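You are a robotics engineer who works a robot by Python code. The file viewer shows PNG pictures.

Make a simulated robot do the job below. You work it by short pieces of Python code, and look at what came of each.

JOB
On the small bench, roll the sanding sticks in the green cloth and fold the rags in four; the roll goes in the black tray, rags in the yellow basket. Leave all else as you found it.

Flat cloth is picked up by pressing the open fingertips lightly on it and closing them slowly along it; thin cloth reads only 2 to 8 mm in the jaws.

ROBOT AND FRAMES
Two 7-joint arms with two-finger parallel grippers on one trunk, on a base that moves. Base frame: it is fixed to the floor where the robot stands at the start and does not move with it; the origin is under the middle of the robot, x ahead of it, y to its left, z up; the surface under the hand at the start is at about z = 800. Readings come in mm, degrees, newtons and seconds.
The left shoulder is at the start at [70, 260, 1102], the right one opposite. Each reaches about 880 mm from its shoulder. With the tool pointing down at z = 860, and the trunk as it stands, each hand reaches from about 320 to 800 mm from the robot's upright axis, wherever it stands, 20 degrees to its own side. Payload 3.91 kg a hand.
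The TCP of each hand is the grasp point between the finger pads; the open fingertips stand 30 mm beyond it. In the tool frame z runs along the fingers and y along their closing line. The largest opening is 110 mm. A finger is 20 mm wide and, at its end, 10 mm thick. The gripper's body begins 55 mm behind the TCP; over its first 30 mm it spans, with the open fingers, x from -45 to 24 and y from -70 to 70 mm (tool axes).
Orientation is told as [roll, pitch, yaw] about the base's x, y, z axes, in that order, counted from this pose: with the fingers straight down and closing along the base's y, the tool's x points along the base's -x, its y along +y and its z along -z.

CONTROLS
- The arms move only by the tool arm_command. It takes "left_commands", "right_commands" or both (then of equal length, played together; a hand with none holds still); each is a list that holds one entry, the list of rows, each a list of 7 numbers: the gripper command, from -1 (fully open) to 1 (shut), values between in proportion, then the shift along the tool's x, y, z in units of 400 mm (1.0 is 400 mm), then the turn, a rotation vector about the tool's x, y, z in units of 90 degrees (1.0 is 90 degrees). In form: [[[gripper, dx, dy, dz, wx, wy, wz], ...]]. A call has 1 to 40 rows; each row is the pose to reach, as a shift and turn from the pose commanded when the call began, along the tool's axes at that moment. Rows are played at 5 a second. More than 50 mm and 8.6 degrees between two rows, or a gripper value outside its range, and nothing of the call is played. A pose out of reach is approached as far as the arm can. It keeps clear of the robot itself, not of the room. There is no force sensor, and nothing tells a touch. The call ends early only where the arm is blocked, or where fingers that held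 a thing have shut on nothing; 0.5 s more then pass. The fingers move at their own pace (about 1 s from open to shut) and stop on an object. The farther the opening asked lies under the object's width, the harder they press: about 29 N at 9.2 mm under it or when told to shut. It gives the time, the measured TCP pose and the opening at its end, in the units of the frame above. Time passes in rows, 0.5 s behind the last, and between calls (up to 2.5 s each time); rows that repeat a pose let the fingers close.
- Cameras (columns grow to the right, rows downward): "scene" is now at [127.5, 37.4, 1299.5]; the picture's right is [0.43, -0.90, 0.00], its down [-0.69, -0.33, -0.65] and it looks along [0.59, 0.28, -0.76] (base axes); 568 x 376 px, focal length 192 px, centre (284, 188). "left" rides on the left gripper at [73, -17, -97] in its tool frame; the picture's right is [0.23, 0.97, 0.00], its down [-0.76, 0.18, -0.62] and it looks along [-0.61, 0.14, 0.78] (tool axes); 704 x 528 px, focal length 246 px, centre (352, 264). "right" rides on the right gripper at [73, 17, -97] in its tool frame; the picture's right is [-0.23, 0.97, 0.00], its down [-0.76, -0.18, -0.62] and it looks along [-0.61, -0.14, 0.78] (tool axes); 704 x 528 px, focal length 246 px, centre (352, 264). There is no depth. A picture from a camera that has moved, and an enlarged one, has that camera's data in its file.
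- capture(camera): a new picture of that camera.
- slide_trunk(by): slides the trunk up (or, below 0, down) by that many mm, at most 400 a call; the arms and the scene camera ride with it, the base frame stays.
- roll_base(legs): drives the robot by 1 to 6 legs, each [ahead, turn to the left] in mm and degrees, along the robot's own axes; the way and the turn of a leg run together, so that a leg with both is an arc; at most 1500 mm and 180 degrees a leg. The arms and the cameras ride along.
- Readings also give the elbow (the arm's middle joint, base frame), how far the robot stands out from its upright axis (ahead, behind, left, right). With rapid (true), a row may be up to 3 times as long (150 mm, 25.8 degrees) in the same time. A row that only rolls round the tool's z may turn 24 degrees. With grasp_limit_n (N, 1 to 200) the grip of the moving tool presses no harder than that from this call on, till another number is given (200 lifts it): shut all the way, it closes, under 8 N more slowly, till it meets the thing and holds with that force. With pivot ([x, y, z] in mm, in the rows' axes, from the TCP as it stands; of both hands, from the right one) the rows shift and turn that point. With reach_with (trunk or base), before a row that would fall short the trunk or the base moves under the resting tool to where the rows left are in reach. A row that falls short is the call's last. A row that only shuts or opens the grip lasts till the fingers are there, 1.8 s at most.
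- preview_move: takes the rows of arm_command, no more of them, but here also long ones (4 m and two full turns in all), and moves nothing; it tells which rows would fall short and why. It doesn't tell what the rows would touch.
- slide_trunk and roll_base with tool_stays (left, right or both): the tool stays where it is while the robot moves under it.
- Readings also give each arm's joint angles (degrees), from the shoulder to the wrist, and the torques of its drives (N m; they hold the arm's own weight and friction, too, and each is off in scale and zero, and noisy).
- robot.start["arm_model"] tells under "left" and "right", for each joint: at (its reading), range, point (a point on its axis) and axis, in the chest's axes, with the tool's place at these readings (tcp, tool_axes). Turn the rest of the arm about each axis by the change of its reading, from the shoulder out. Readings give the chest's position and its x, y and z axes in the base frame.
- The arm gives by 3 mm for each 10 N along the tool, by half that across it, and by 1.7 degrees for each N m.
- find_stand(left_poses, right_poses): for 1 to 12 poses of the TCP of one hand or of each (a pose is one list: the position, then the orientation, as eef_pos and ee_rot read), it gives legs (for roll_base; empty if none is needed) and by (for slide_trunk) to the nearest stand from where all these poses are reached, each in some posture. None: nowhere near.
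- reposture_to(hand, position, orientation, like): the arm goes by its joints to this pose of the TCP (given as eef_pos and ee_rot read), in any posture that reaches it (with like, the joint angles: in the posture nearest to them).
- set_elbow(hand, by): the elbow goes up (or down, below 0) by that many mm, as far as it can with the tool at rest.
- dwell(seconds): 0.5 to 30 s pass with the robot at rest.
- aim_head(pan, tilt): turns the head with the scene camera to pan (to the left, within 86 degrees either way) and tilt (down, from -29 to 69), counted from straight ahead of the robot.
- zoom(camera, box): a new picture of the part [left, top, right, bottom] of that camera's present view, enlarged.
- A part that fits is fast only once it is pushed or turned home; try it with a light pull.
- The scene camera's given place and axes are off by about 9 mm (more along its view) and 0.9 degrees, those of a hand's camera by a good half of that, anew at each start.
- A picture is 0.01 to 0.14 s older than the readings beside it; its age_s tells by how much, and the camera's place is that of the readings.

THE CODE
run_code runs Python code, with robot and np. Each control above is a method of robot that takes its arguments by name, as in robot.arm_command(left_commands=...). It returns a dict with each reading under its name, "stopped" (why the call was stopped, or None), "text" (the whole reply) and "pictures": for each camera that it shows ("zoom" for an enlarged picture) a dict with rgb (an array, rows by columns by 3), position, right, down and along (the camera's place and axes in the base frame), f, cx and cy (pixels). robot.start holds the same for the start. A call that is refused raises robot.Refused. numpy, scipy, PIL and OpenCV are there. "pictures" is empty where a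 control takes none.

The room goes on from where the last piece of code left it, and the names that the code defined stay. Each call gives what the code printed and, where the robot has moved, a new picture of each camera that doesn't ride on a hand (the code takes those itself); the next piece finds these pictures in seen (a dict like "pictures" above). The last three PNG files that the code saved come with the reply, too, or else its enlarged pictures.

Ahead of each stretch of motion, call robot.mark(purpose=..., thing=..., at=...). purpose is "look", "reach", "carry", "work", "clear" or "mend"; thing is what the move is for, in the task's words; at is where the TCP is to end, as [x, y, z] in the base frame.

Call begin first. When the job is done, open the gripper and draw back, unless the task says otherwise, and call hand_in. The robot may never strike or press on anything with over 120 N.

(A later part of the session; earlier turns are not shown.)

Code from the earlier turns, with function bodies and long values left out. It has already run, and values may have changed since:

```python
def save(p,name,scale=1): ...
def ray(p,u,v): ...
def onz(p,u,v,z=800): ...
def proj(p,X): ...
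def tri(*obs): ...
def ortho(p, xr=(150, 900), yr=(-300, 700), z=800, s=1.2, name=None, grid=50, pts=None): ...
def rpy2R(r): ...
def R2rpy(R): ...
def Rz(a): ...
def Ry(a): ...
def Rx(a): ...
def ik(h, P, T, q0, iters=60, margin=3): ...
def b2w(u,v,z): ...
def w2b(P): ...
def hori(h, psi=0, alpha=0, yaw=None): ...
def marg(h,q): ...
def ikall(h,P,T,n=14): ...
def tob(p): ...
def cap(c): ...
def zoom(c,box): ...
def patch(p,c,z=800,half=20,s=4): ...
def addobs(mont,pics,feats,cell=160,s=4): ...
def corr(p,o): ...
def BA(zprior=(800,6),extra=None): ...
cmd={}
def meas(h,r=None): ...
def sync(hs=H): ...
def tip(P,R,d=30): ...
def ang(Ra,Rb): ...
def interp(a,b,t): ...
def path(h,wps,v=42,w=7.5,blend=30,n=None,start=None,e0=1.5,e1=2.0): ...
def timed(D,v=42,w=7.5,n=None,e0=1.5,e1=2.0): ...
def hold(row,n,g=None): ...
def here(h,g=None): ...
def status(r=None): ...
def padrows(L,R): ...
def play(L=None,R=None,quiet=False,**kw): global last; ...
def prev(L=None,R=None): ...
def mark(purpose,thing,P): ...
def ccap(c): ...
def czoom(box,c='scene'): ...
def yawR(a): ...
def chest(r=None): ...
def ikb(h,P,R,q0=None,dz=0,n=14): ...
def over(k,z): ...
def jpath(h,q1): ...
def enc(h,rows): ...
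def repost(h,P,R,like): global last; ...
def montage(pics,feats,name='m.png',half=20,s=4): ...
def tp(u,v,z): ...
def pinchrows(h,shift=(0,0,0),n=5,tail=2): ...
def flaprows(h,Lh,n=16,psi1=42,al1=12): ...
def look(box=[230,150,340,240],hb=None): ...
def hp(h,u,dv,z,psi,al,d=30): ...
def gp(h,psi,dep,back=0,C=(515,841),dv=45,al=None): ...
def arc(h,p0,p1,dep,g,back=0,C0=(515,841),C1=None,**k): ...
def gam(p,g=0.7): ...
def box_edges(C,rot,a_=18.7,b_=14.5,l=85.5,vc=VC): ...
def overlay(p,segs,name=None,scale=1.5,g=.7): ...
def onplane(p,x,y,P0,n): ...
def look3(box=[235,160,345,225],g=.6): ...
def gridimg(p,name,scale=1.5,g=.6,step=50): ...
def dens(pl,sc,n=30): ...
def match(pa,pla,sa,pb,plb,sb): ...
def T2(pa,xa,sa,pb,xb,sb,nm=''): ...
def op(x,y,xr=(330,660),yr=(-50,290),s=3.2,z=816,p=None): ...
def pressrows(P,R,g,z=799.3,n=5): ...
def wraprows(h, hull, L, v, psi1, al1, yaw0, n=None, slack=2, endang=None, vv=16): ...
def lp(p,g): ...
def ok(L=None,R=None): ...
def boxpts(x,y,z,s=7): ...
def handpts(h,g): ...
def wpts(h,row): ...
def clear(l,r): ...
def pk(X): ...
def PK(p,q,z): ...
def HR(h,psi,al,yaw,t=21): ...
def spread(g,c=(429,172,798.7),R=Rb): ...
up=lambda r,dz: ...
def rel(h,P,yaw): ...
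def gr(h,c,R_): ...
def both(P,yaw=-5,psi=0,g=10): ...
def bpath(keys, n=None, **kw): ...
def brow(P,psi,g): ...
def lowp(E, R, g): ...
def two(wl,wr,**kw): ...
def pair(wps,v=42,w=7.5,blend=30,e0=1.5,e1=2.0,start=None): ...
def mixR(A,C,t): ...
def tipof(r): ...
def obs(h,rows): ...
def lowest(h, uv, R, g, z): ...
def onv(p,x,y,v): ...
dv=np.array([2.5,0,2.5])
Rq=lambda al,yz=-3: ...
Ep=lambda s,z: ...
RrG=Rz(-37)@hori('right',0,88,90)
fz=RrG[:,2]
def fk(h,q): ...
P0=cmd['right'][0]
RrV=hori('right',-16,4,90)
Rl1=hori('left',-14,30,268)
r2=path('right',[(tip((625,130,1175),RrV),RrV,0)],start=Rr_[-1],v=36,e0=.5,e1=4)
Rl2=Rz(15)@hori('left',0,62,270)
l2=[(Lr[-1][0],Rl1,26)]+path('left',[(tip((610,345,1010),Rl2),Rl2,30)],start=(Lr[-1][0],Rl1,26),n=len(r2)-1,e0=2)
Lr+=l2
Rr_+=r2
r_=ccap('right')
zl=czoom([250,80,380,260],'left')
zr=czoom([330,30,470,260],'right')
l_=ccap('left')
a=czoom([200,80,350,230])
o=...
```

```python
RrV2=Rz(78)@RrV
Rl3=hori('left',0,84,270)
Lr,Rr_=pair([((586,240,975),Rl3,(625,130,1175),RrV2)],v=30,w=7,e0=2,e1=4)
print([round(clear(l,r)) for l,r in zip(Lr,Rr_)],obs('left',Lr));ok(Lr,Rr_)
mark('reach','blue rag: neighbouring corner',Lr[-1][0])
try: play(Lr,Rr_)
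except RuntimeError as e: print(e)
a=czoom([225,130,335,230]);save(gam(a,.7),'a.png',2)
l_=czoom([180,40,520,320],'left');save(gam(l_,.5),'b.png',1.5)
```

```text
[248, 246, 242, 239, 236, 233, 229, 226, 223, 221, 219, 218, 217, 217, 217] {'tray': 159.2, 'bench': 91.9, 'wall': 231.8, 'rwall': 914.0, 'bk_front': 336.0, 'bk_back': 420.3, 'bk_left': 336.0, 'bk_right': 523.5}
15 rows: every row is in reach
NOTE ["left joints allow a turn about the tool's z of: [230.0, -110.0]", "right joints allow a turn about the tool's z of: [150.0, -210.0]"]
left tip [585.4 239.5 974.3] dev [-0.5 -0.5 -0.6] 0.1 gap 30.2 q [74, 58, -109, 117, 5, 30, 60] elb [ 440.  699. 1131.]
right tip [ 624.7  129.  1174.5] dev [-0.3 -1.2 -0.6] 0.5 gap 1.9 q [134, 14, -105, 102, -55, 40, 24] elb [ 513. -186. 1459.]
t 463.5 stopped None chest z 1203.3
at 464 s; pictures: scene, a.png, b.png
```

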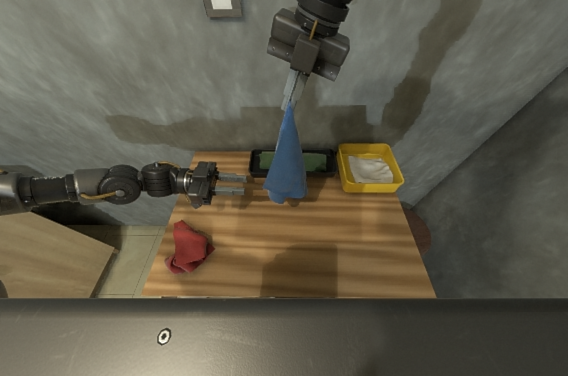

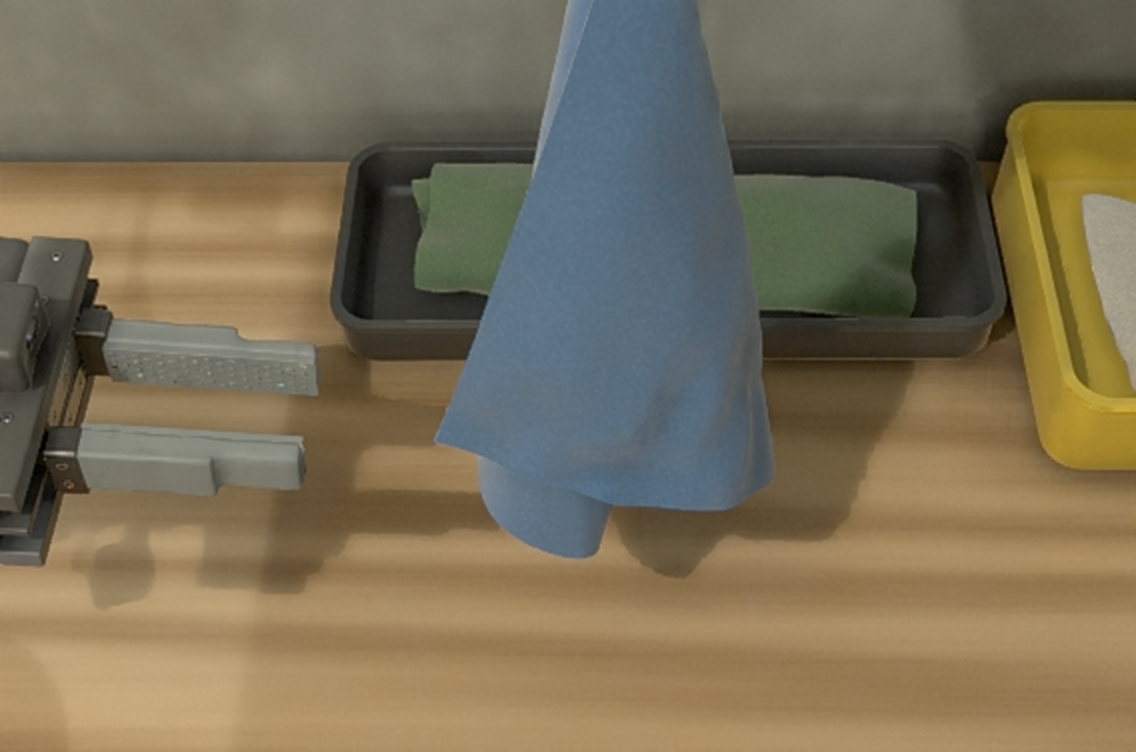

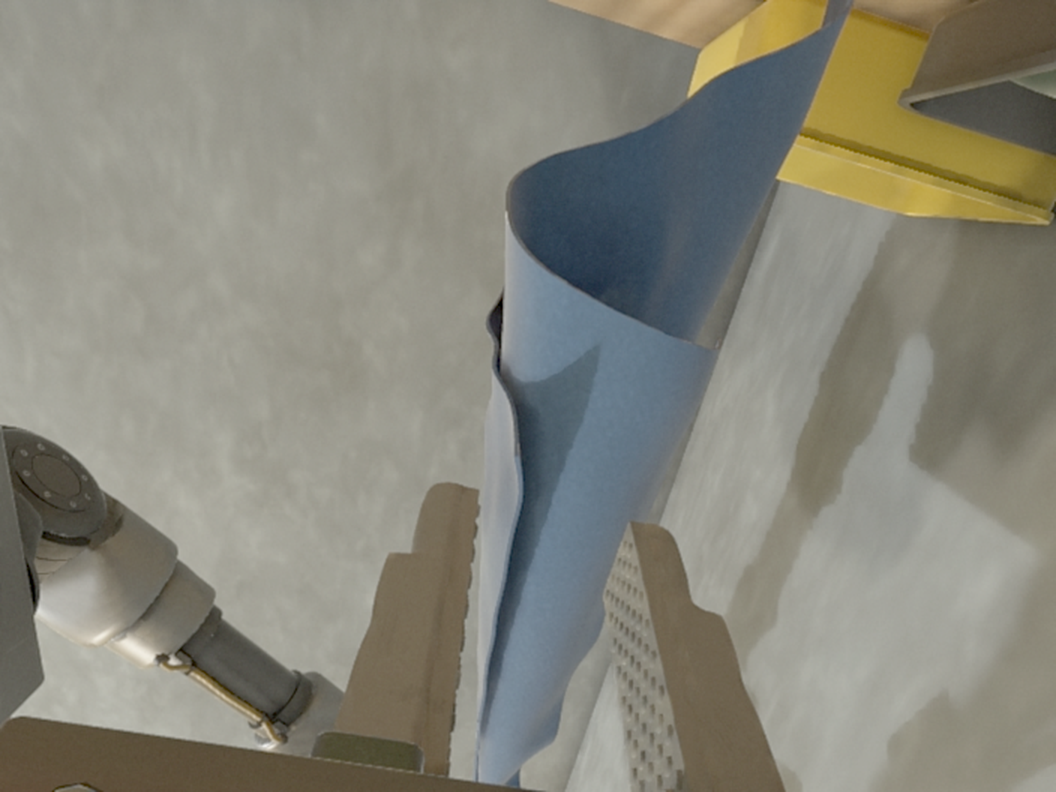

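```python
D_=T2(a,(434,442),2,l_,(518,455),1.5,'D')
match(a,[(480,455),(530,475)],2,l_,[(518,455),(514,410),(500,375),(495,345),(487,322)],1.5)
match(a,[(470,350),(500,260)],2,l_,[(518,455),(521,490),(508,560),(495,630),(483,720)],1.5)
match(a,[(480,480),(500,525),(560,553)],2,l_,[(718,348),(640,320),(570,283),(520,245),(507,205),(520,172),(560,150)],1.5)
a2=czoom([225,130,335,230]);print(np.abs(a2['rgb'].astype(int)-a['rgb']).mean())
```

```text
D [578.7 196.5 971. ] 0.6
(np.float64(480.0), np.float64(455.0)) [576.8 180.3 964.7] 0.1 (514, 412)
(np.float64(530.0), np.float64(475.0)) [571.6 162.3 960.1] 0.2 (500, 376)
(np.float64(470.0), np.float64(350.0)) [ 585.   180.2 1015.3] 0.3 (505, 574)
(np.float64(500.0), np.float64(260.0)) [ 588.1  167.8 1057.1] 0.4 (491, 660)
(np.float64(480.0), np.float64(480.0)) [588.1 183.5 930.7] 0.1 (586, 292)
(np.float64(500.0), np.float64(525.0)) [571.2 175.3 925.5] 0.2 (525, 249)
(np.float64(560.0), np.float64(553.0)) [565.  152.6 915.6] 0.0 (510, 197)
1.0942385251223654
at 464 s; pictures: 794_zoom.png
```

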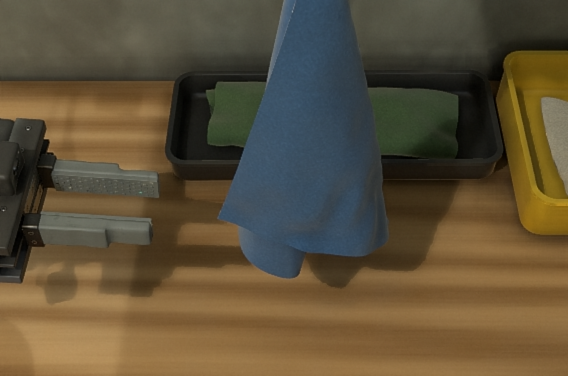

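```python
Rl4=Rz(-3)@hori('left',0,86,270)
Lr=path('left',[(tip((580.5,212,976),Rl4),Rl4,22),(tip((579,179.5,976),Rl4),Rl4,22)],v=20,blend=12,e0=1,e1=2)
Lr+=[(Lr[-1][0],Rl4,g) for g in (12,4,0,0)]
ok(Lr)
mark('reach','blue rag: neighbouring corner',Lr[-1][0])
try: play(Lr)
except RuntimeError as e: print(e)
a=czoom([225,130,335,230]);save(gam(a,.7),'a.png',1.6)
l_=czoom([240,150,460,320],'left');save(gam(l_,.5),'b.png',1.3)
```

```text
9 rows: every row is in reach
NOTE ["left joints allow a turn about the tool's z of: [240.0, -110.0]"]
left tip [578.6 179.3 975.5] dev [-0.4 -0.2 -0.5] 0.1 gap 1.9 q [72, 50, -108, 117, 7, 25, 61] elb [ 479.  663. 1112.]
right tip [ 625.3  129.  1174.2] dev [ 0.3 -1.2 -0.9] 0.5 gap 1.9 q [134, 14, -105, 102, -55, 40, 24] elb [ 514. -187. 1458.]
t 466.5 stopped None chest z 1203.4
at 468 s; pictures: scene, a.png, b.png
```

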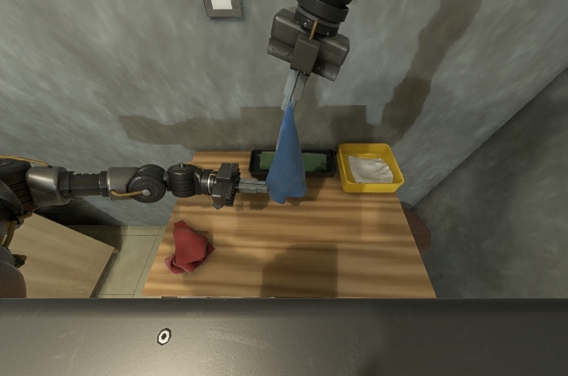

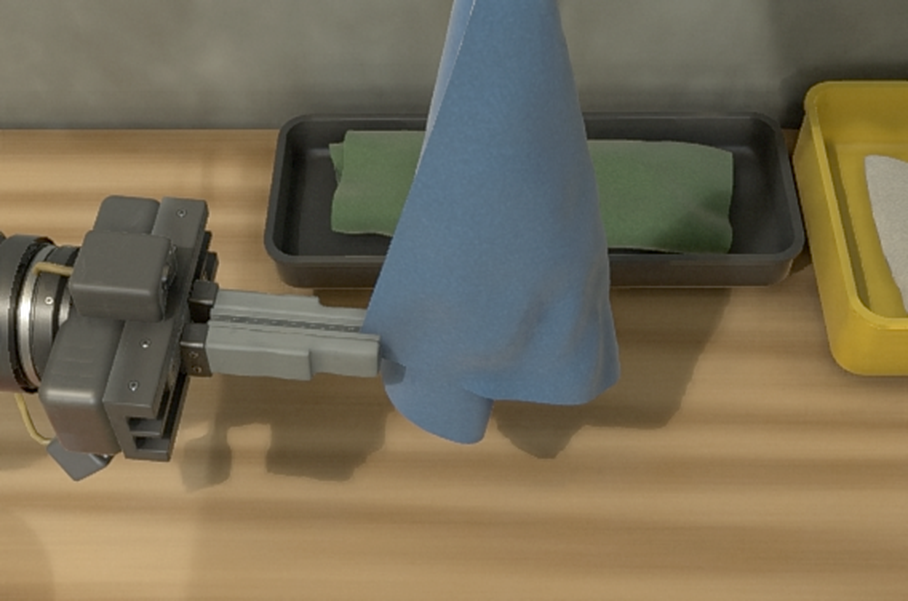

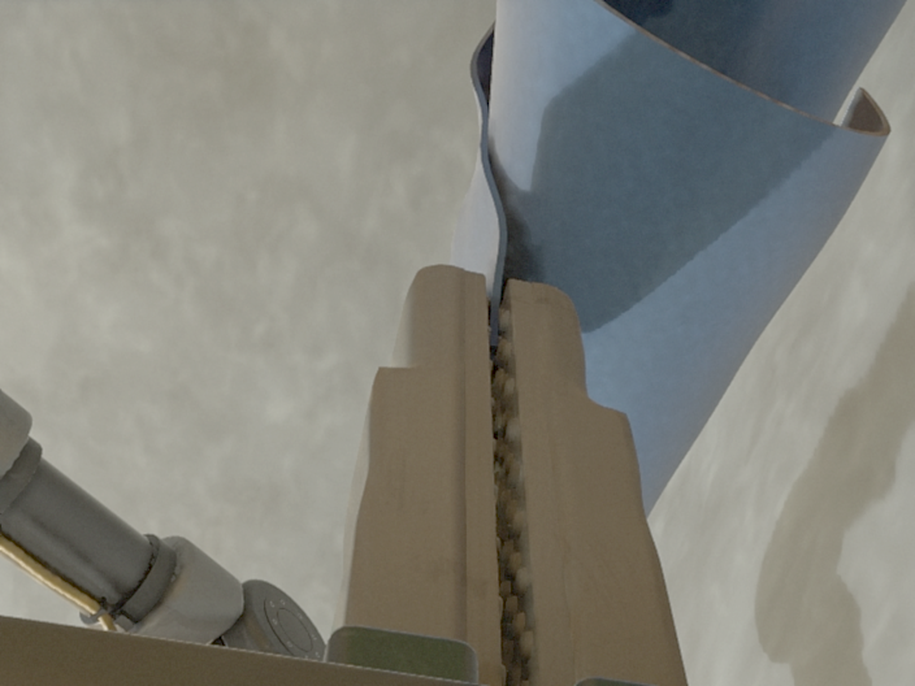

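```python
RlC=hori('left',14,17,270);RrC=hori('right',16,0,90)
Lr,Rr_=pair([((592,150,1062),mixR(Rl4,RlC,.62),(606,-35,1125),mixR(RrV2,RrC,.62)),((618,-58,1064),RlC,(618,-280,1064),RrC)],v=36,w=7.5,blend=80,e1=4.5)
print([round(np.linalg.norm(tipof(l)-tipof(r))) for l,r in zip(Lr,Rr_)],min(clear(l,r) for l,r in zip(Lr,Rr_)),obs('left',Lr),obs('right',Rr_));ok(Lr,Rr_)
mark('carry','blue rag: spread over the free bench',Lr[-1][0])
try: play(Lr,Rr_)
except RuntimeError as e: print(e)
a=czoom([335,125,480,235]);save(gam(a,.7),'a.png',2)
l_=ccap('left');r_=ccap('right');save(gam(l_,.6),'b.png',1.4);save(gam(r_,.6),'c.png',1.4)
```

```text
[206, 194, 185, 179, 177, 179, 184, 192, 198, 202, 206, 209, 214, 217, 220, 221, 222] 154.57495529074725 {'tray': 156.6, 'bench': 96.6, 'wall': 148.1, 'rwall': 596.9, 'bk_front': 205.4, 'bk_back': 314.5, 'bk_left': 205.4, 'bk_right': 289.7} {'tray': 298.8, 'bench': 260.9, 'wall': 134.1, 'rwall': 300.0, 'bk_front': 206.3, 'bk_back': 311.9, 'bk_left': 247.7, 'bk_right': 206.3}
17 rows: every row is in reach
NOTE ["left joints allow a turn about the tool's z of: [80.0, -90.0]", "right joints allow a turn about the tool's z of: [130.0, -210.0]"]
left tip [ 617.6  -58.3 1063.3] dev [-0.5 -0.2 -0.7] 0.4 gap 1.9 q [119, -17, -111, 70, -46, 48, 106] elb [ 545.  254. 1365.]
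right tip [ 617.2 -281.3 1061.8] dev [-0.8 -1.4 -2.2] 0.2 gap 1.9 q [136, 40, -142, 99, -81, 42, 41] elb [ 467. -358. 1401.]
t 472.0 stopped None chest z 1202.2
at 474 s; pictures: scene, a.png, b.png, c.png
```

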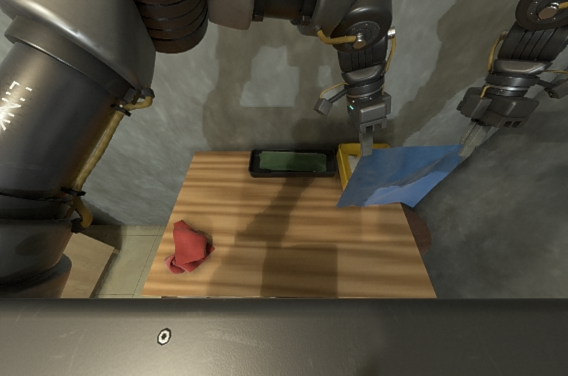

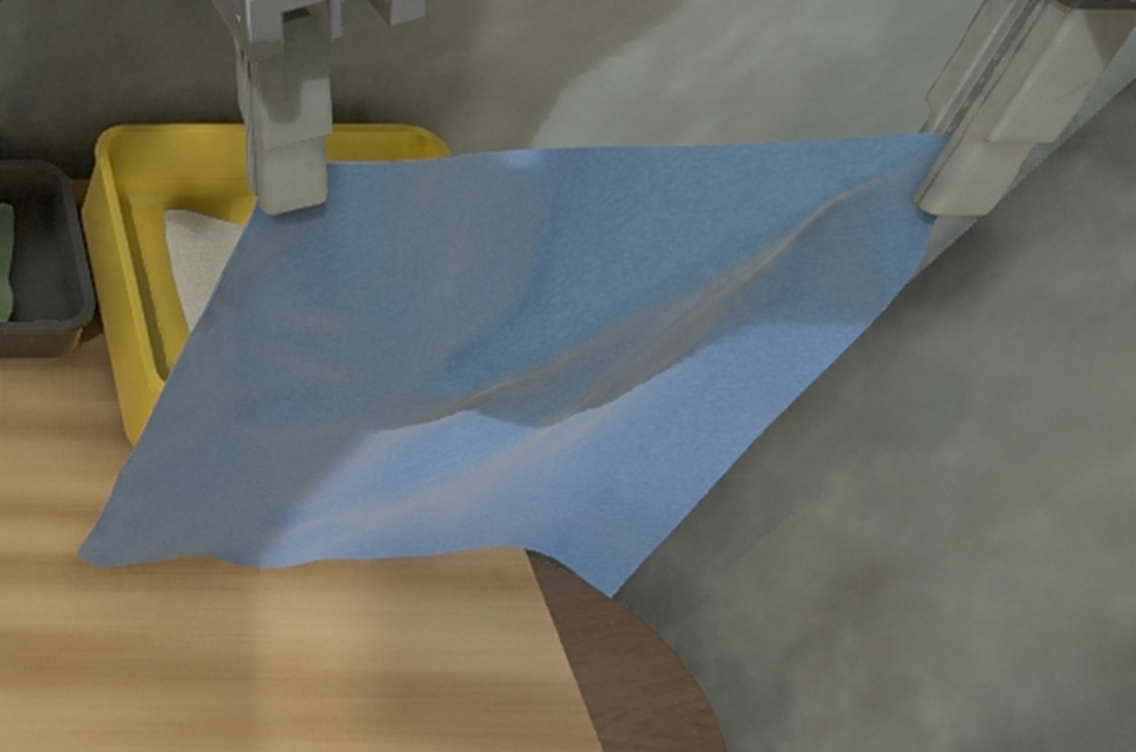

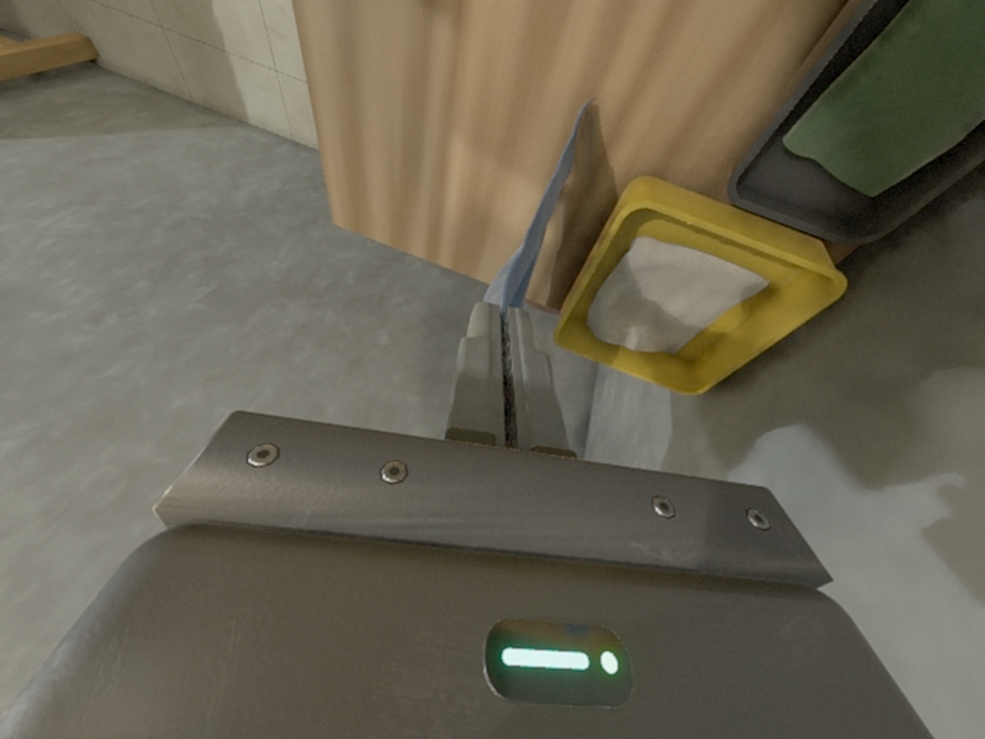

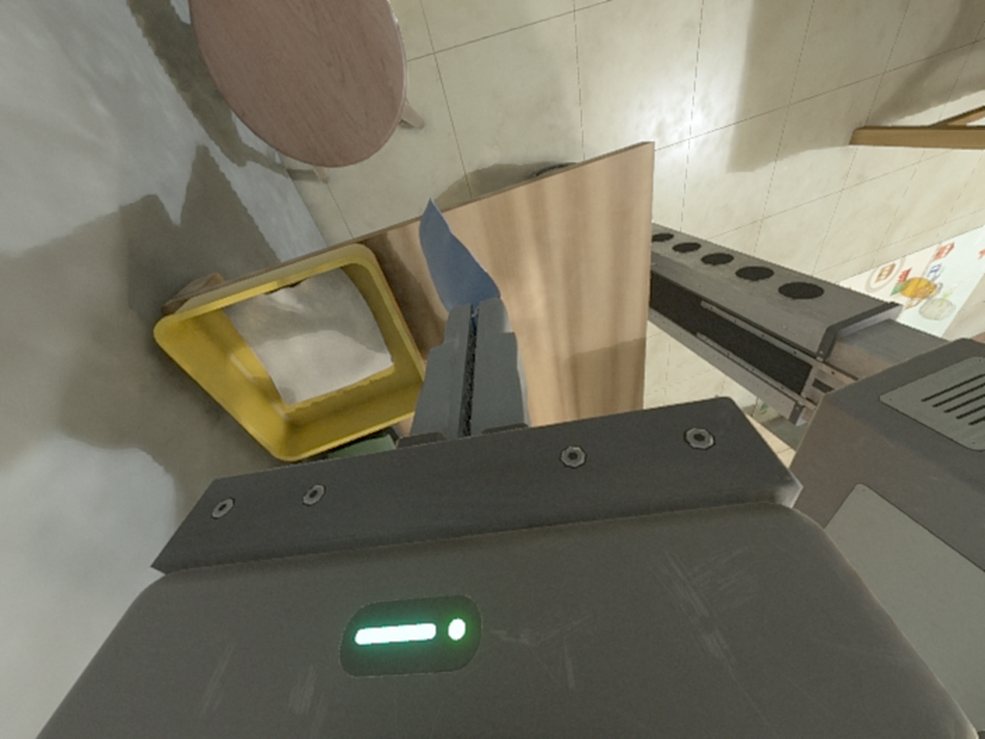

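```python
BL=T2(a,(79,552),2,l_,(592,98),1.4,'BL');BR=T2(a,(611,597),2,r_,(431,199),1.4,'BR');print(np.linalg.norm(BL-BR))
zl=czoom([310,50,470,260],'left');save(gam(zl,.55),'b.png',1.3)
zr=czoom([260,125,410,270],'right');save(gam(zr,.55),'c.png',1.3)
```

```text
BL [617.4 -38.7 811.8] 1.2
BR [ 598.9 -293.6  813.3] 5.5
255.50193261886517
at 474 s; pictures: b.png, c.png
```

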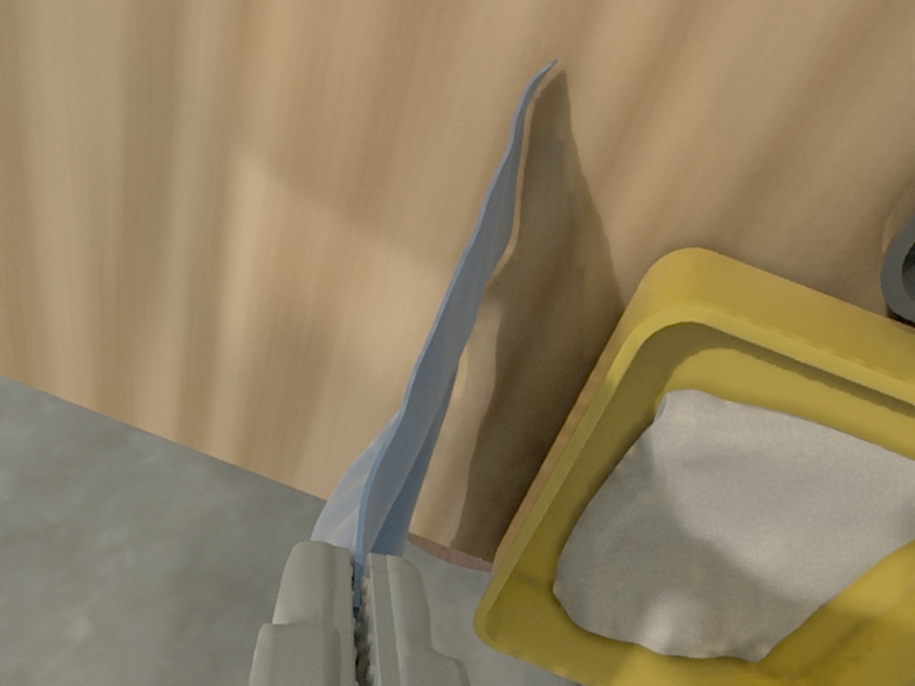

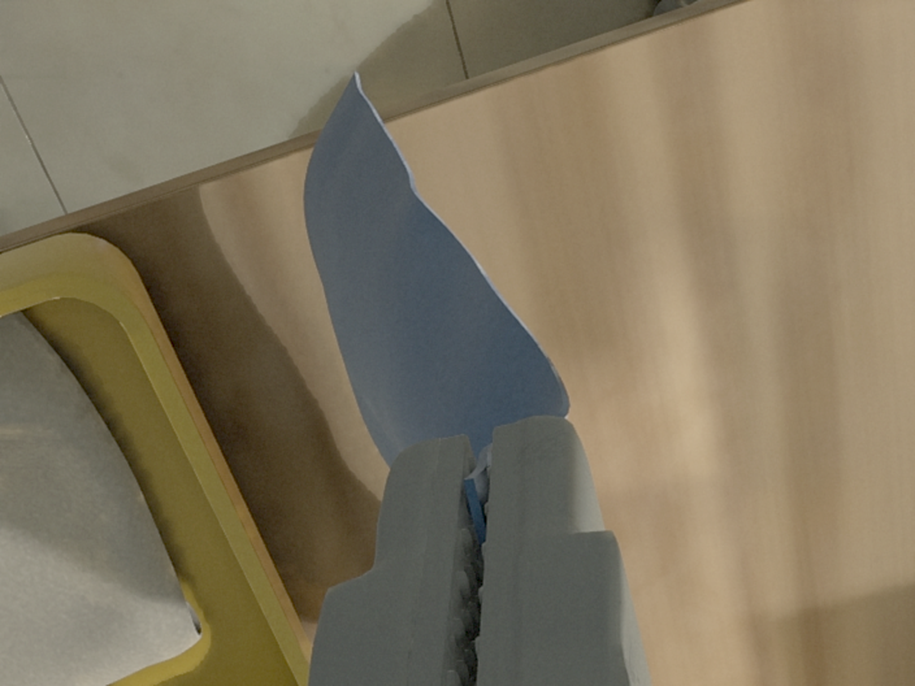

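```python
RlF=hori('left',20,17,270);RrF=hori('right',28,0,90)
Lr,Rr_=pair([((620,-48,1054),RlC,(626,-283,1054),RrC),((590,-47,1024),RlC,(594,-283,1024),RrC),((492,-47,930),RlC,(492,-283,930),RrC),((545,-47,897),RlF,(545,-283,897),RrF),((580,-47,850),RlF,(580,-283,850),RrF)],v=24,w=6,blend=[10,15,25,30,0])
print(obs('left',Lr),obs('right',Rr_));ok(Lr,Rr_)
mark('work','blue rag: first fold',Lr[-1][0])
try: play(Lr,Rr_)
except RuntimeError as e: print(e)
a=czoom([320,170,450,270]);save(gam(a,.7),'a.png',2)
l_=ccap('left');r_=ccap('right');save(gam(l_,.6),'b.png',1.4);save(gam(r_,.6),'c.png',1.4)
```

```text
{'tray': 94.4, 'bench': 43.5, 'wall': 147.0, 'rwall': 602.3, 'bk_front': 55.5, 'bk_back': 202.3, 'bk_left': 55.5, 'bk_right': 217.6} {'tray': 207.9, 'bench': 45.0, 'wall': 112.2, 'rwall': 297.0, 'bk_front': 32.2, 'bk_back': 182.2, 'bk_left': 167.5, 'bk_right': 32.2}
15 rows: every row is in reach
NOTE ["left joints allow a turn about the tool's z of: [290.0, -90.0]", "right joints allow a turn about the tool's z of: [130.0, -210.0]"]
left tip [579.5 -47.2 849.1] dev [-0.6 -0.2 -0.9] 0.5 gap 1.9 q [96, -18, -121, 72, -39, 32, 104] elb [ 583.  250. 1221.]
right tip [ 578.7 -283.1  847.8] dev [-1.3 -0.2 -2.2] 0.3 gap 1.9 q [104, 42, -138, 93, -71, 30, 44] elb [ 535. -361. 1254.]
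t 477.5 stopped None chest z 1202.9
at 478 s; pictures: scene, a.png, b.png, c.png
```

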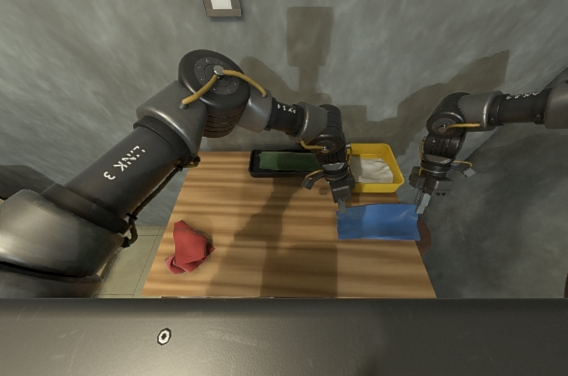

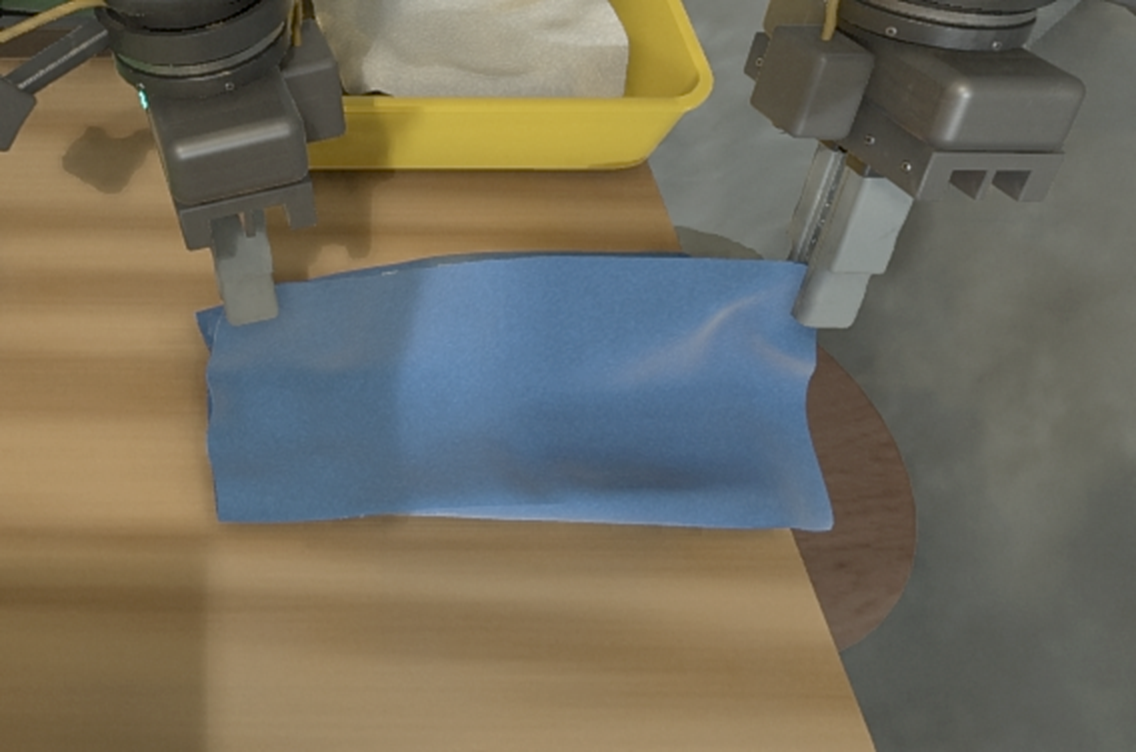

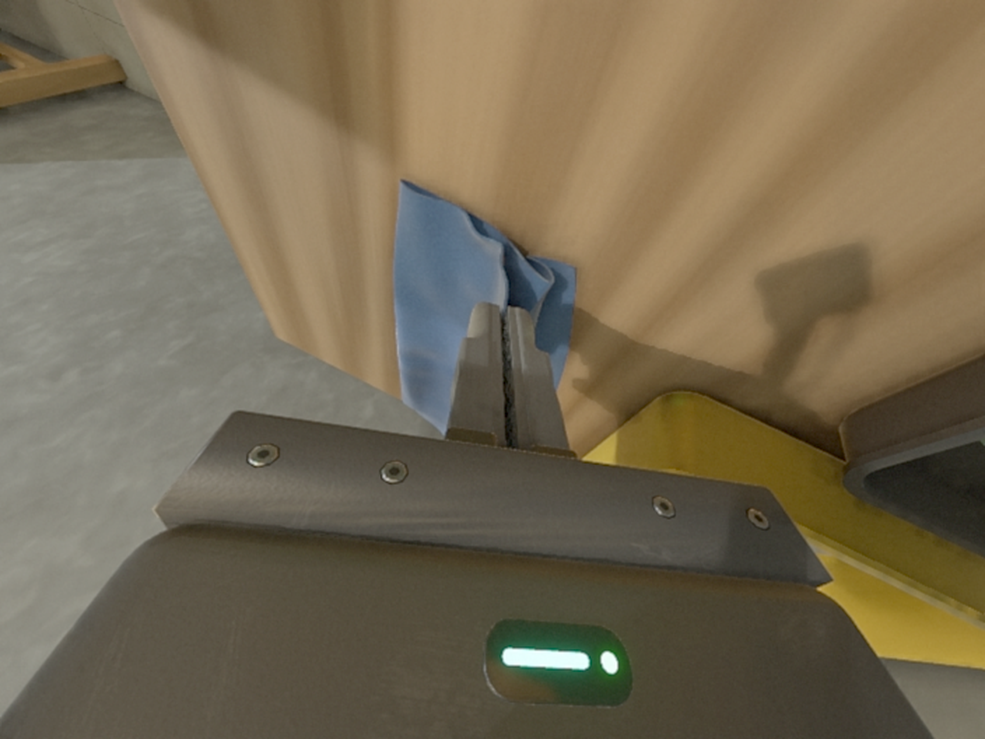

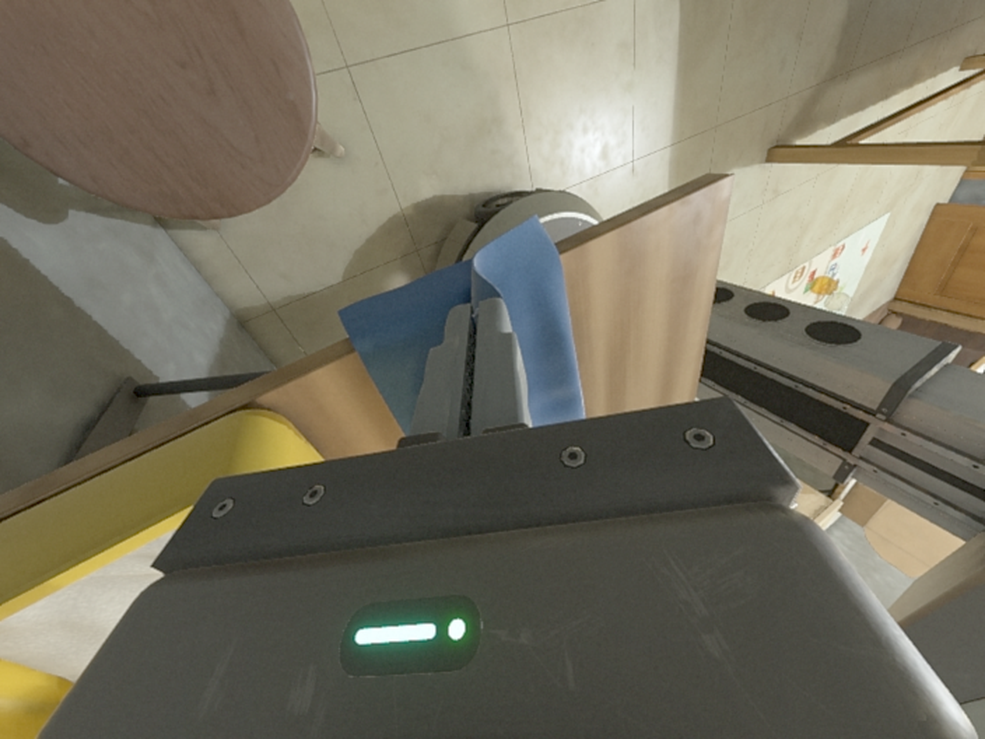

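```python
zl=czoom([265,115,435,260],'left');save(gam(zl,.5),'b.png',1.6)
zr=czoom([225,135,425,315],'right');save(gam(zr,.5),'c.png',1.4)
print([onz(a,x/2,y/2,802).round(1) for x,y in [(196,312),(320,274),(440,254),(560,251),(685,254)]])
print(onz(l_,576/1.4,267/1.4,802),onz(r_,338/1.4,310/1.4,800),onz(r_,356/1.4,348/1.4,802),onz(r_,403/1.4,435/1.4,802))
T2(a,(219,520),2,l_,(401,180),1.4,'fold L');T2(a,(832,527),2,r_,(536,216),1.4,'fold R')
```

```text
[array([600.9, -38.3, 802. ]), array([621.4, -98.7, 802. ]), array([ 632.8, -156.9,  802. ]), array([ 635. , -213.4,  802. ]), array([ 634. , -271.3,  802. ])]
[599.31401153 -37.54190421 802.        ] [ 631.48500995 -294.96362727  800.        ] [ 633.0910282  -273.64313004  802.        ] [ 635.2729602  -205.16334112  802.        ]
fold L [502.3 -34.  803.4] 0.3
fold R [ 507.5 -297.3  790.5] 0.3
at 478 s; pictures: b.png, c.png
```

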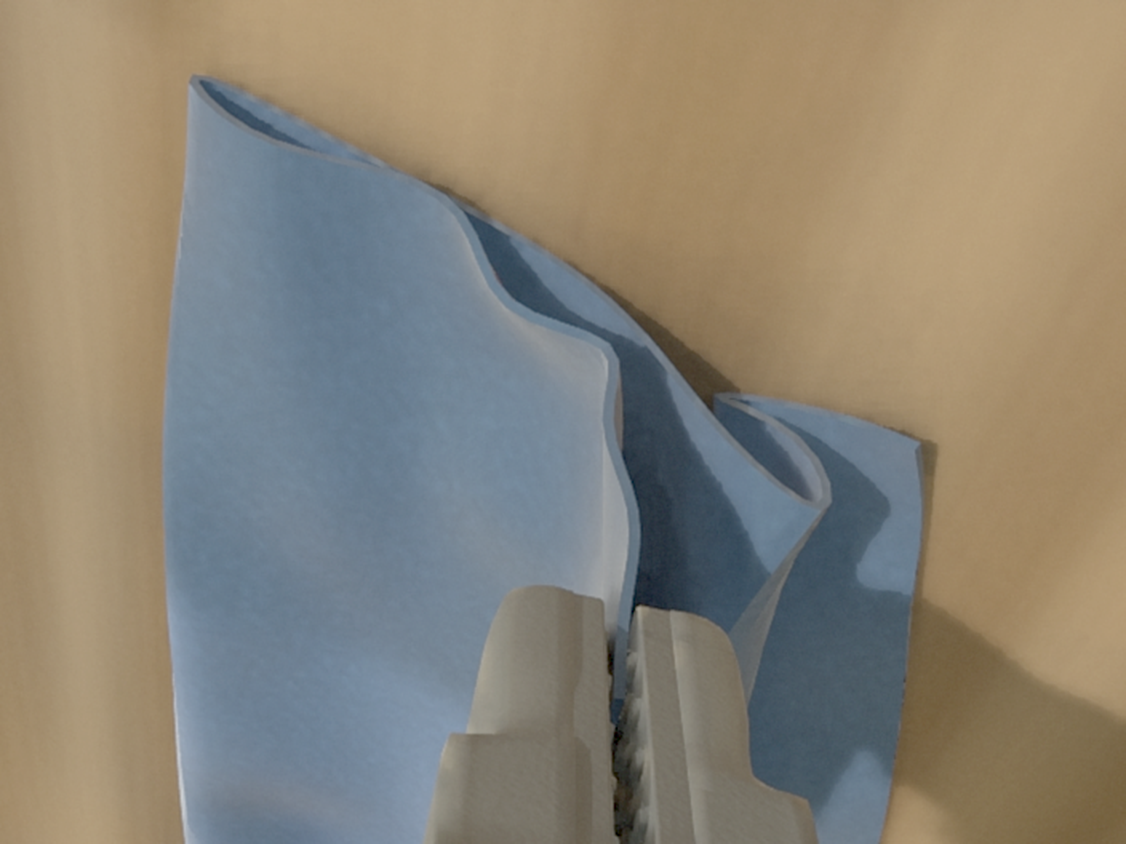

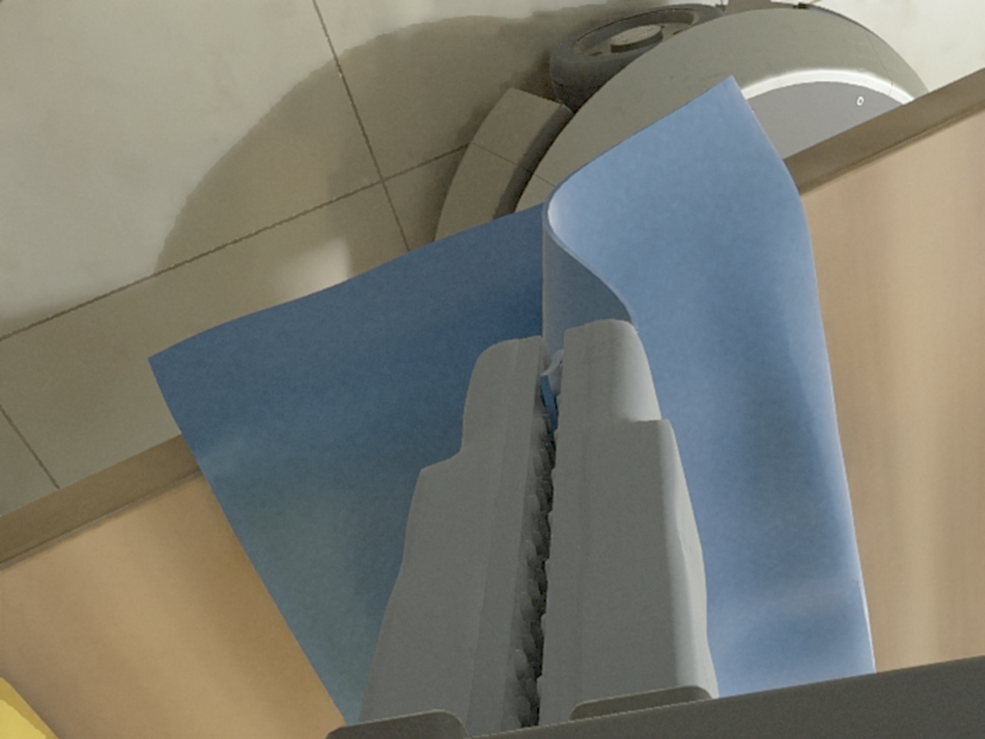

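```python
RlF=hori('left',24,19,270);RrF=hori('right',32,0,90)
Lr,Rr_=pair([((608,-46,828),RlF,(604,-283,828),RrF),((616,-46,813),RlF,(612,-283,812),RrF)],v=16,w=4,blend=10,e0=1,e1=1.5)
Lr+=[(tip((616,-46,815),RlF),RlF,12),(tip((619,-46,820),RlF),RlF,16)];Rr_+=[(tip((612,-283,814),RrF),RrF,12),(tip((615,-283,820),RrF),RrF,16)]
print(obs('left',Lr),obs('right',Rr_))
n0=len(Lr)
RlW=hori('left',5,25,250)
l2=path('left',[(tip((630,-42,850),RlF),RlF,16),(tip((620,10,905),mixR(RlF,RlW,.3)),mixR(RlF,RlW,.3),30),(tip((600,230,945),RlW),RlW,30)],start=Lr[-1],v=40,blend=[15,30,0],e0=.5)
Rg=hori('right',0,80,180)
r2=path('right',[(tip((624,-290,850),RrF),RrF,16),(tip((600,-335,850),mixR(RrF,Rg,.45)),mixR(RrF,Rg,.45),40),(lowp(np.array((570,-325,775))+dv,Rg,42),Rg,42)],start=Rr_[-1],v=30,w=7.5,blend=[15,25,0],e0=.5)
Lr+=l2;Rr_+=r2
print(obs('left',Lr),obs('right',Rr_));ok(Lr,Rr_)
```

```text
{'tray': 36.7, 'bench': 5.2, 'wall': 99.2, 'rwall': 608.7, 'bk_front': 29.7, 'bk_back': 150.5, 'bk_left': 29.6, 'bk_right': 207.8} {'tray': 186.5, 'bench': 5.2, 'wall': 59.1, 'rwall': 297.0, 'bk_front': 2.1, 'bk_back': 128.3, 'bk_left': 154.6, 'bk_right': -3.9}
{'tray': 36.7, 'bench': 5.2, 'wall': 91.2, 'rwall': 608.7, 'bk_front': 29.0, 'bk_back': 150.5, 'bk_left': 29.0, 'bk_right': 207.8} {'tray': 186.5, 'bench': 5.2, 'wall': 54.3, 'rwall': 19.6, 'bk_front': 2.1, 'bk_back': 128.3, 'bk_left': 154.6, 'bk_right': -3.9}
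27 rows: every row is in reach
at 478 s; pictures: scene
```

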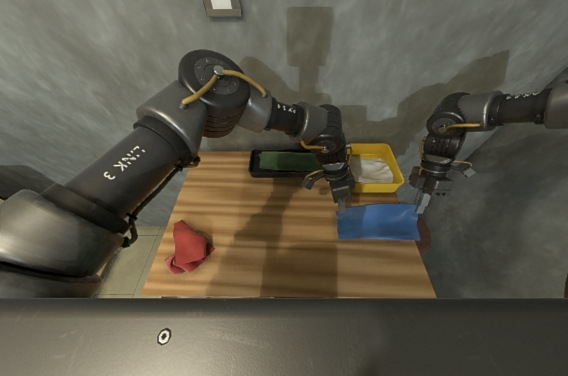

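```python
RrF=hori('right',17,10,90)
Lr,Rr_=pair([((608,-46,828),RlF,(604,-283,828),RrF),((616,-46,813),RlF,(613,-283,812),RrF)],v=16,w=4,blend=10,e0=1,e1=1.5)
Lr+=[(tip((616,-46,815),RlF),RlF,12),(tip((619,-46,820),RlF),RlF,16)];Rr_+=[(tip((613,-283,814),RrF),RrF,12),(tip((616,-283,820),RrF),RrF,16)]
n0=len(Lr)
l2=path('left',[(tip((630,-42,850),RlF),RlF,16),(tip((620,10,905),mixR(RlF,RlW,.3)),mixR(RlF,RlW,.3),30),(tip((600,230,945),RlW),RlW,30)],start=Lr[-1],v=40,blend=[15,30,0],e0=.5)
r2=path('right',[(tip((624,-288,848),RrF),RrF,16),(tip((600,-335,850),mixR(RrF,Rg,.45)),mixR(RrF,Rg,.45),40),(lowp(np.array((570,-325,775))+dv,Rg,42),Rg,42)],start=Rr_[-1],v=30,w=7.5,blend=[15,25,0],e0=.5)
Lr+=l2;Rr_+=r2
ob=obs('right',Rr_);print(obs('left',Lr),ob);ok(Lr,Rr_);assert min(ob.values())>3
mark('work','blue rag: set the corners down, let go, go to its right side',Rr_[-1][0])
try: play(Lr,Rr_)
except RuntimeError as e: print(e)
a=czoom([320,170,450,270]);save(gam(a,.7),'a.png',2)
zr=czoom([180,20,560,330],'right');save(gam(zr,.5),'c.png',1.5)
```

```text
{'tray': 36.7, 'bench': 5.2, 'wall': 91.2, 'rwall': 608.5, 'bk_front': 29.0, 'bk_back': 150.5, 'bk_left': 29.0, 'bk_right': 207.8} {'tray': 209.0, 'bench': 10.4, 'wall': 115.9, 'rwall': 19.6, 'bk_front': 13.9, 'bk_back': 162.2, 'bk_left': 168.7, 'bk_right': 13.9}
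26 rows: every row is in reach
NOTE ["left joints allow a turn about the tool's z of: [240.0, -100.0]", "right joints allow a turn about the tool's z of: [220.0, -140.0]"]
left tip [599.7 229.6 944.5] dev [-0.3 -0.4 -0.5] 0.2 gap 30.2 q [114, 28, -125, 121, -35, 12, 72] elb [ 552.  553. 1325.]
right tip [ 570.6 -320.7  795.4] dev [-1.9  0.6 -2.9] 0.4 gap 40.3 q [45, 64, -100, 53, 11, 93, -43] elb [ 378. -453. 1061.]
t 483.2 stopped None chest z 1202.2
at 483 s; pictures: scene, a.png, c.png
```

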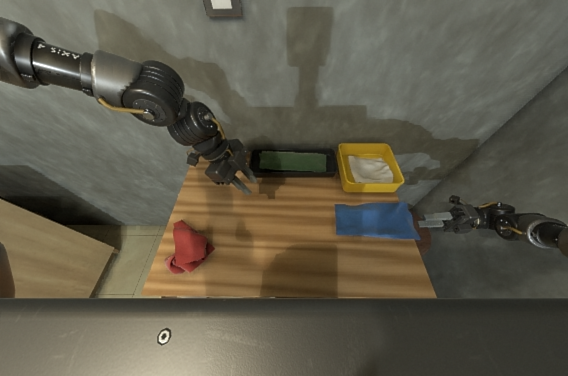

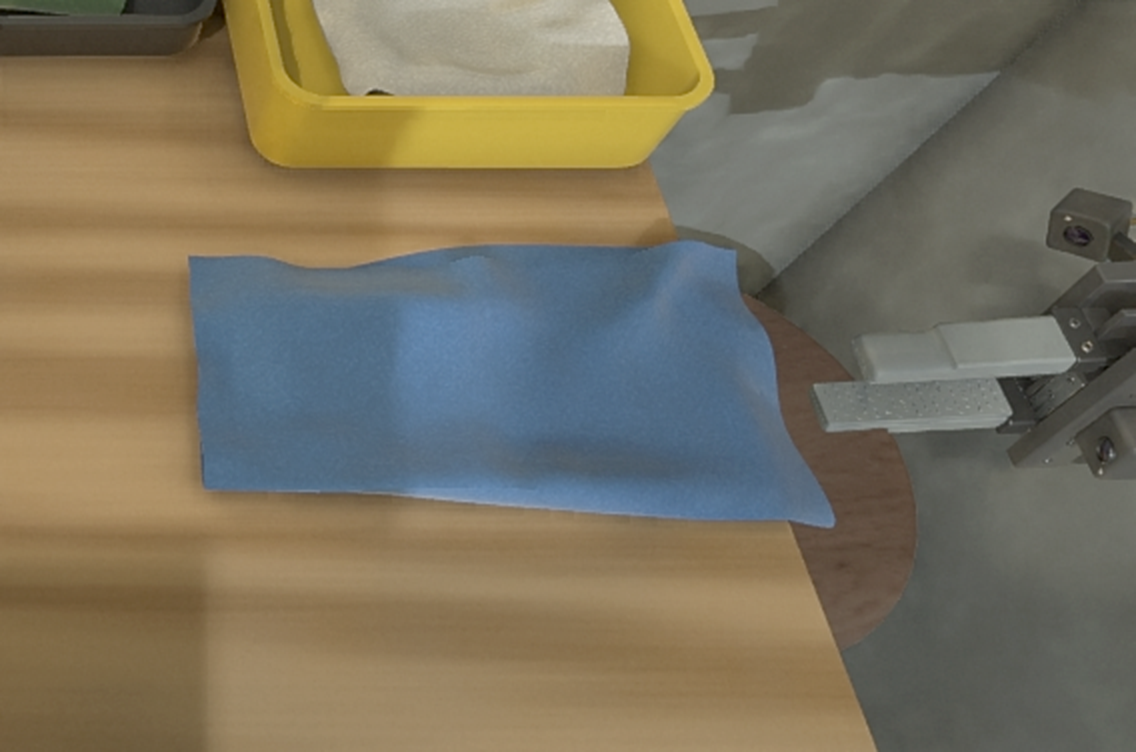

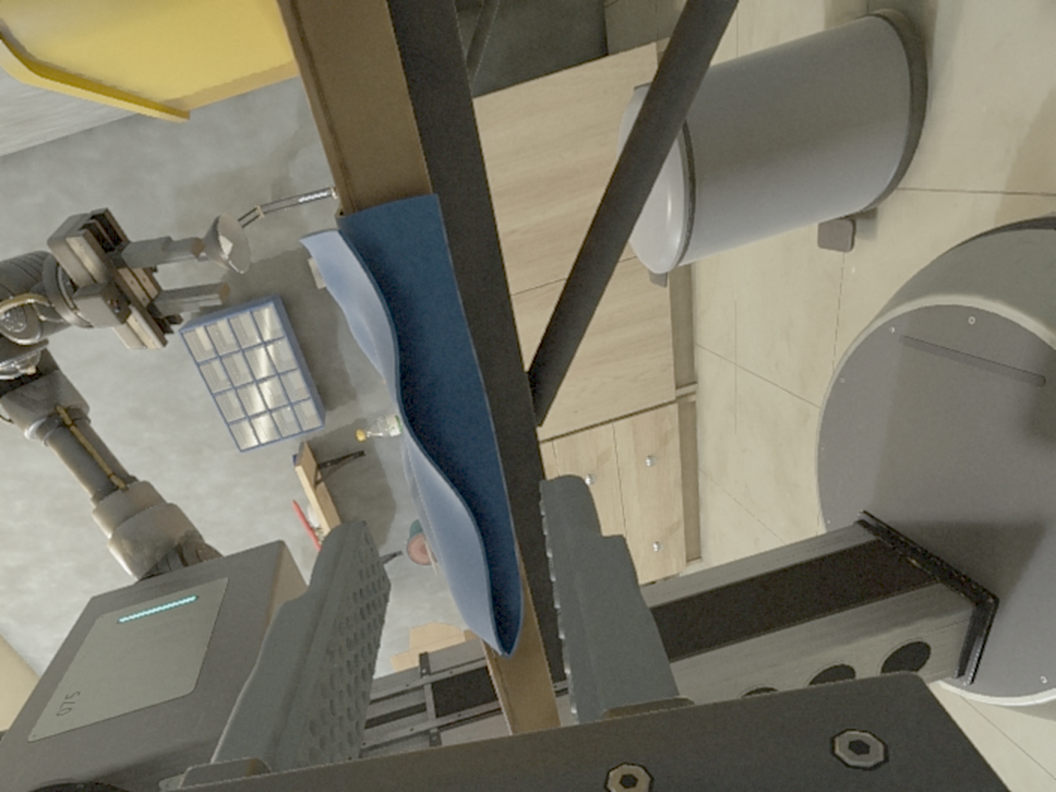

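```python
for q in [(437,196),(470,350),(490,430),(505,500),(520,600)]:
    print(q,[onv(zr,q[0]/1.5,q[1]/1.5,v).round(1) for v in (-280,-286,-292)])
match(zr,[(302,240),(345,310),(385,380),(410,440),(460,500),(485,570)],1.5,a,[(735,250),(740,290),(770,340),(778,410),(800,460),(833,520)],2)
print(onz(a,190/2,256/2,804),onz(a,204/2,489/2,804),onz(a,790/2,521/2,804),onz(a,670/2,243/2,805))
```

```text
(437, 196) [array([ 634.6, -280. ,  779.4]), array([ 634.9, -286. ,  780. ]), array([ 635.3, -292. ,  780.5])]
(470, 350) [array([ 600.2, -280. ,  780.3]), array([ 601.7, -286. ,  780.9]), array([ 603.3, -292. ,  781.4])]
(490, 430) [array([ 577.9, -280. ,  780.2]), array([ 580.2, -286. ,  780.7]), array([ 582.5, -292. ,  781.3])]
(505, 500) [array([ 555.5, -280. ,  780.7]), array([ 558.5, -286. ,  781.3]), array([ 561.6, -292. ,  781.8])]
(520, 600) [array([ 517.5, -280. ,  783.9]), array([ 521.9, -286. ,  784.3]), array([ 526.3, -292. ,  784.7])]
(np.float64(302.0), np.float64(240.0)) [ 633.1 -289.6  810.3] 3.7 (735, 250)
(np.float64(345.0), np.float64(310.0)) [ 619.1 -287.7  807.5] 0.2 (738, 275)
(np.float64(385.0), np.float64(380.0)) [ 601.9 -290.9  803.5] 0.3 (754, 313)
(np.float64(410.0), np.float64(440.0)) [ 586.8 -293.7  802.2] 0.1 (771, 345)
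(np.float64(460.0), np.float64(500.0)) [ 566.4 -293.3  794.1] 0.3 (776, 394)
(np.float64(485.0), np.float64(570.0)) [ 541.4 -292.9  792.8] 0.2 (795, 448)
[628.76580151 -38.86571884 804.        ] [515.26357809 -29.57158345 804.        ] [ 504.40333112 -271.17675735  804.        ] [ 637.60435019 -263.84336232  805.        ]
at 483 s; pictures: none, as the robot has not moved
```

```python
Rg=hori('right',0,84,180);U=569
Rr_=path('right',[(lowp(np.array((U,-296,771))+dv,Rg,46),Rg,46),(lowp(np.array((U,-277,772))+dv,Rg,46),Rg,46)],v=18,blend=8,e0=1,e1=1.5)
E=[((U,-276.8,779),42),((U,-281,787),36),((U,-285,794),30),((U,-286,798),26),((U,-281,798),24),((U,-277,798.5),22),((U,-277,798.5),22)]
Rr_+=[(lowp(np.array(e)+dv,Rg,g),Rg,g) for e,g in E]
print([round(obs('right',[(r[0]-dv,r[1],r[2])])['bench'],1) for r in Rr_]);ok(None,Rr_)
mark('reach','blue rag: right short side',Rr_[-1][0])
play(None,Rr_)
zr=czoom([240,100,460,300],'right');save(gam(zr,.45),'c.png',1.6)
```

```text
[39.0, 25.1, 10.9, 7.4, 2.3, 6.5, 10.5, 11.5, 6.5, 2.5, 2.5]
11 rows: every row is in reach
NOTE ["right joints allow a turn about the tool's z of: [230.0, -160.0]"]
left tip [599.7 229.6 944.5] dev [-0.3 -0.4 -0.5] 0.2 gap 30.2 q [114, 28, -125, 121, -35, 12, 72] elb [ 552.  553. 1325.]
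right tip [ 570.5 -275.2  810.1] dev [-1.   0.7 -2. ] 0.4 gap 22.2 q [45, 65, -98, 64, 11, 86, -42] elb [ 371. -458. 1067.]
t 485.6 stopped None chest z 1202.2
at 486 s; pictures: scene, c.png
```

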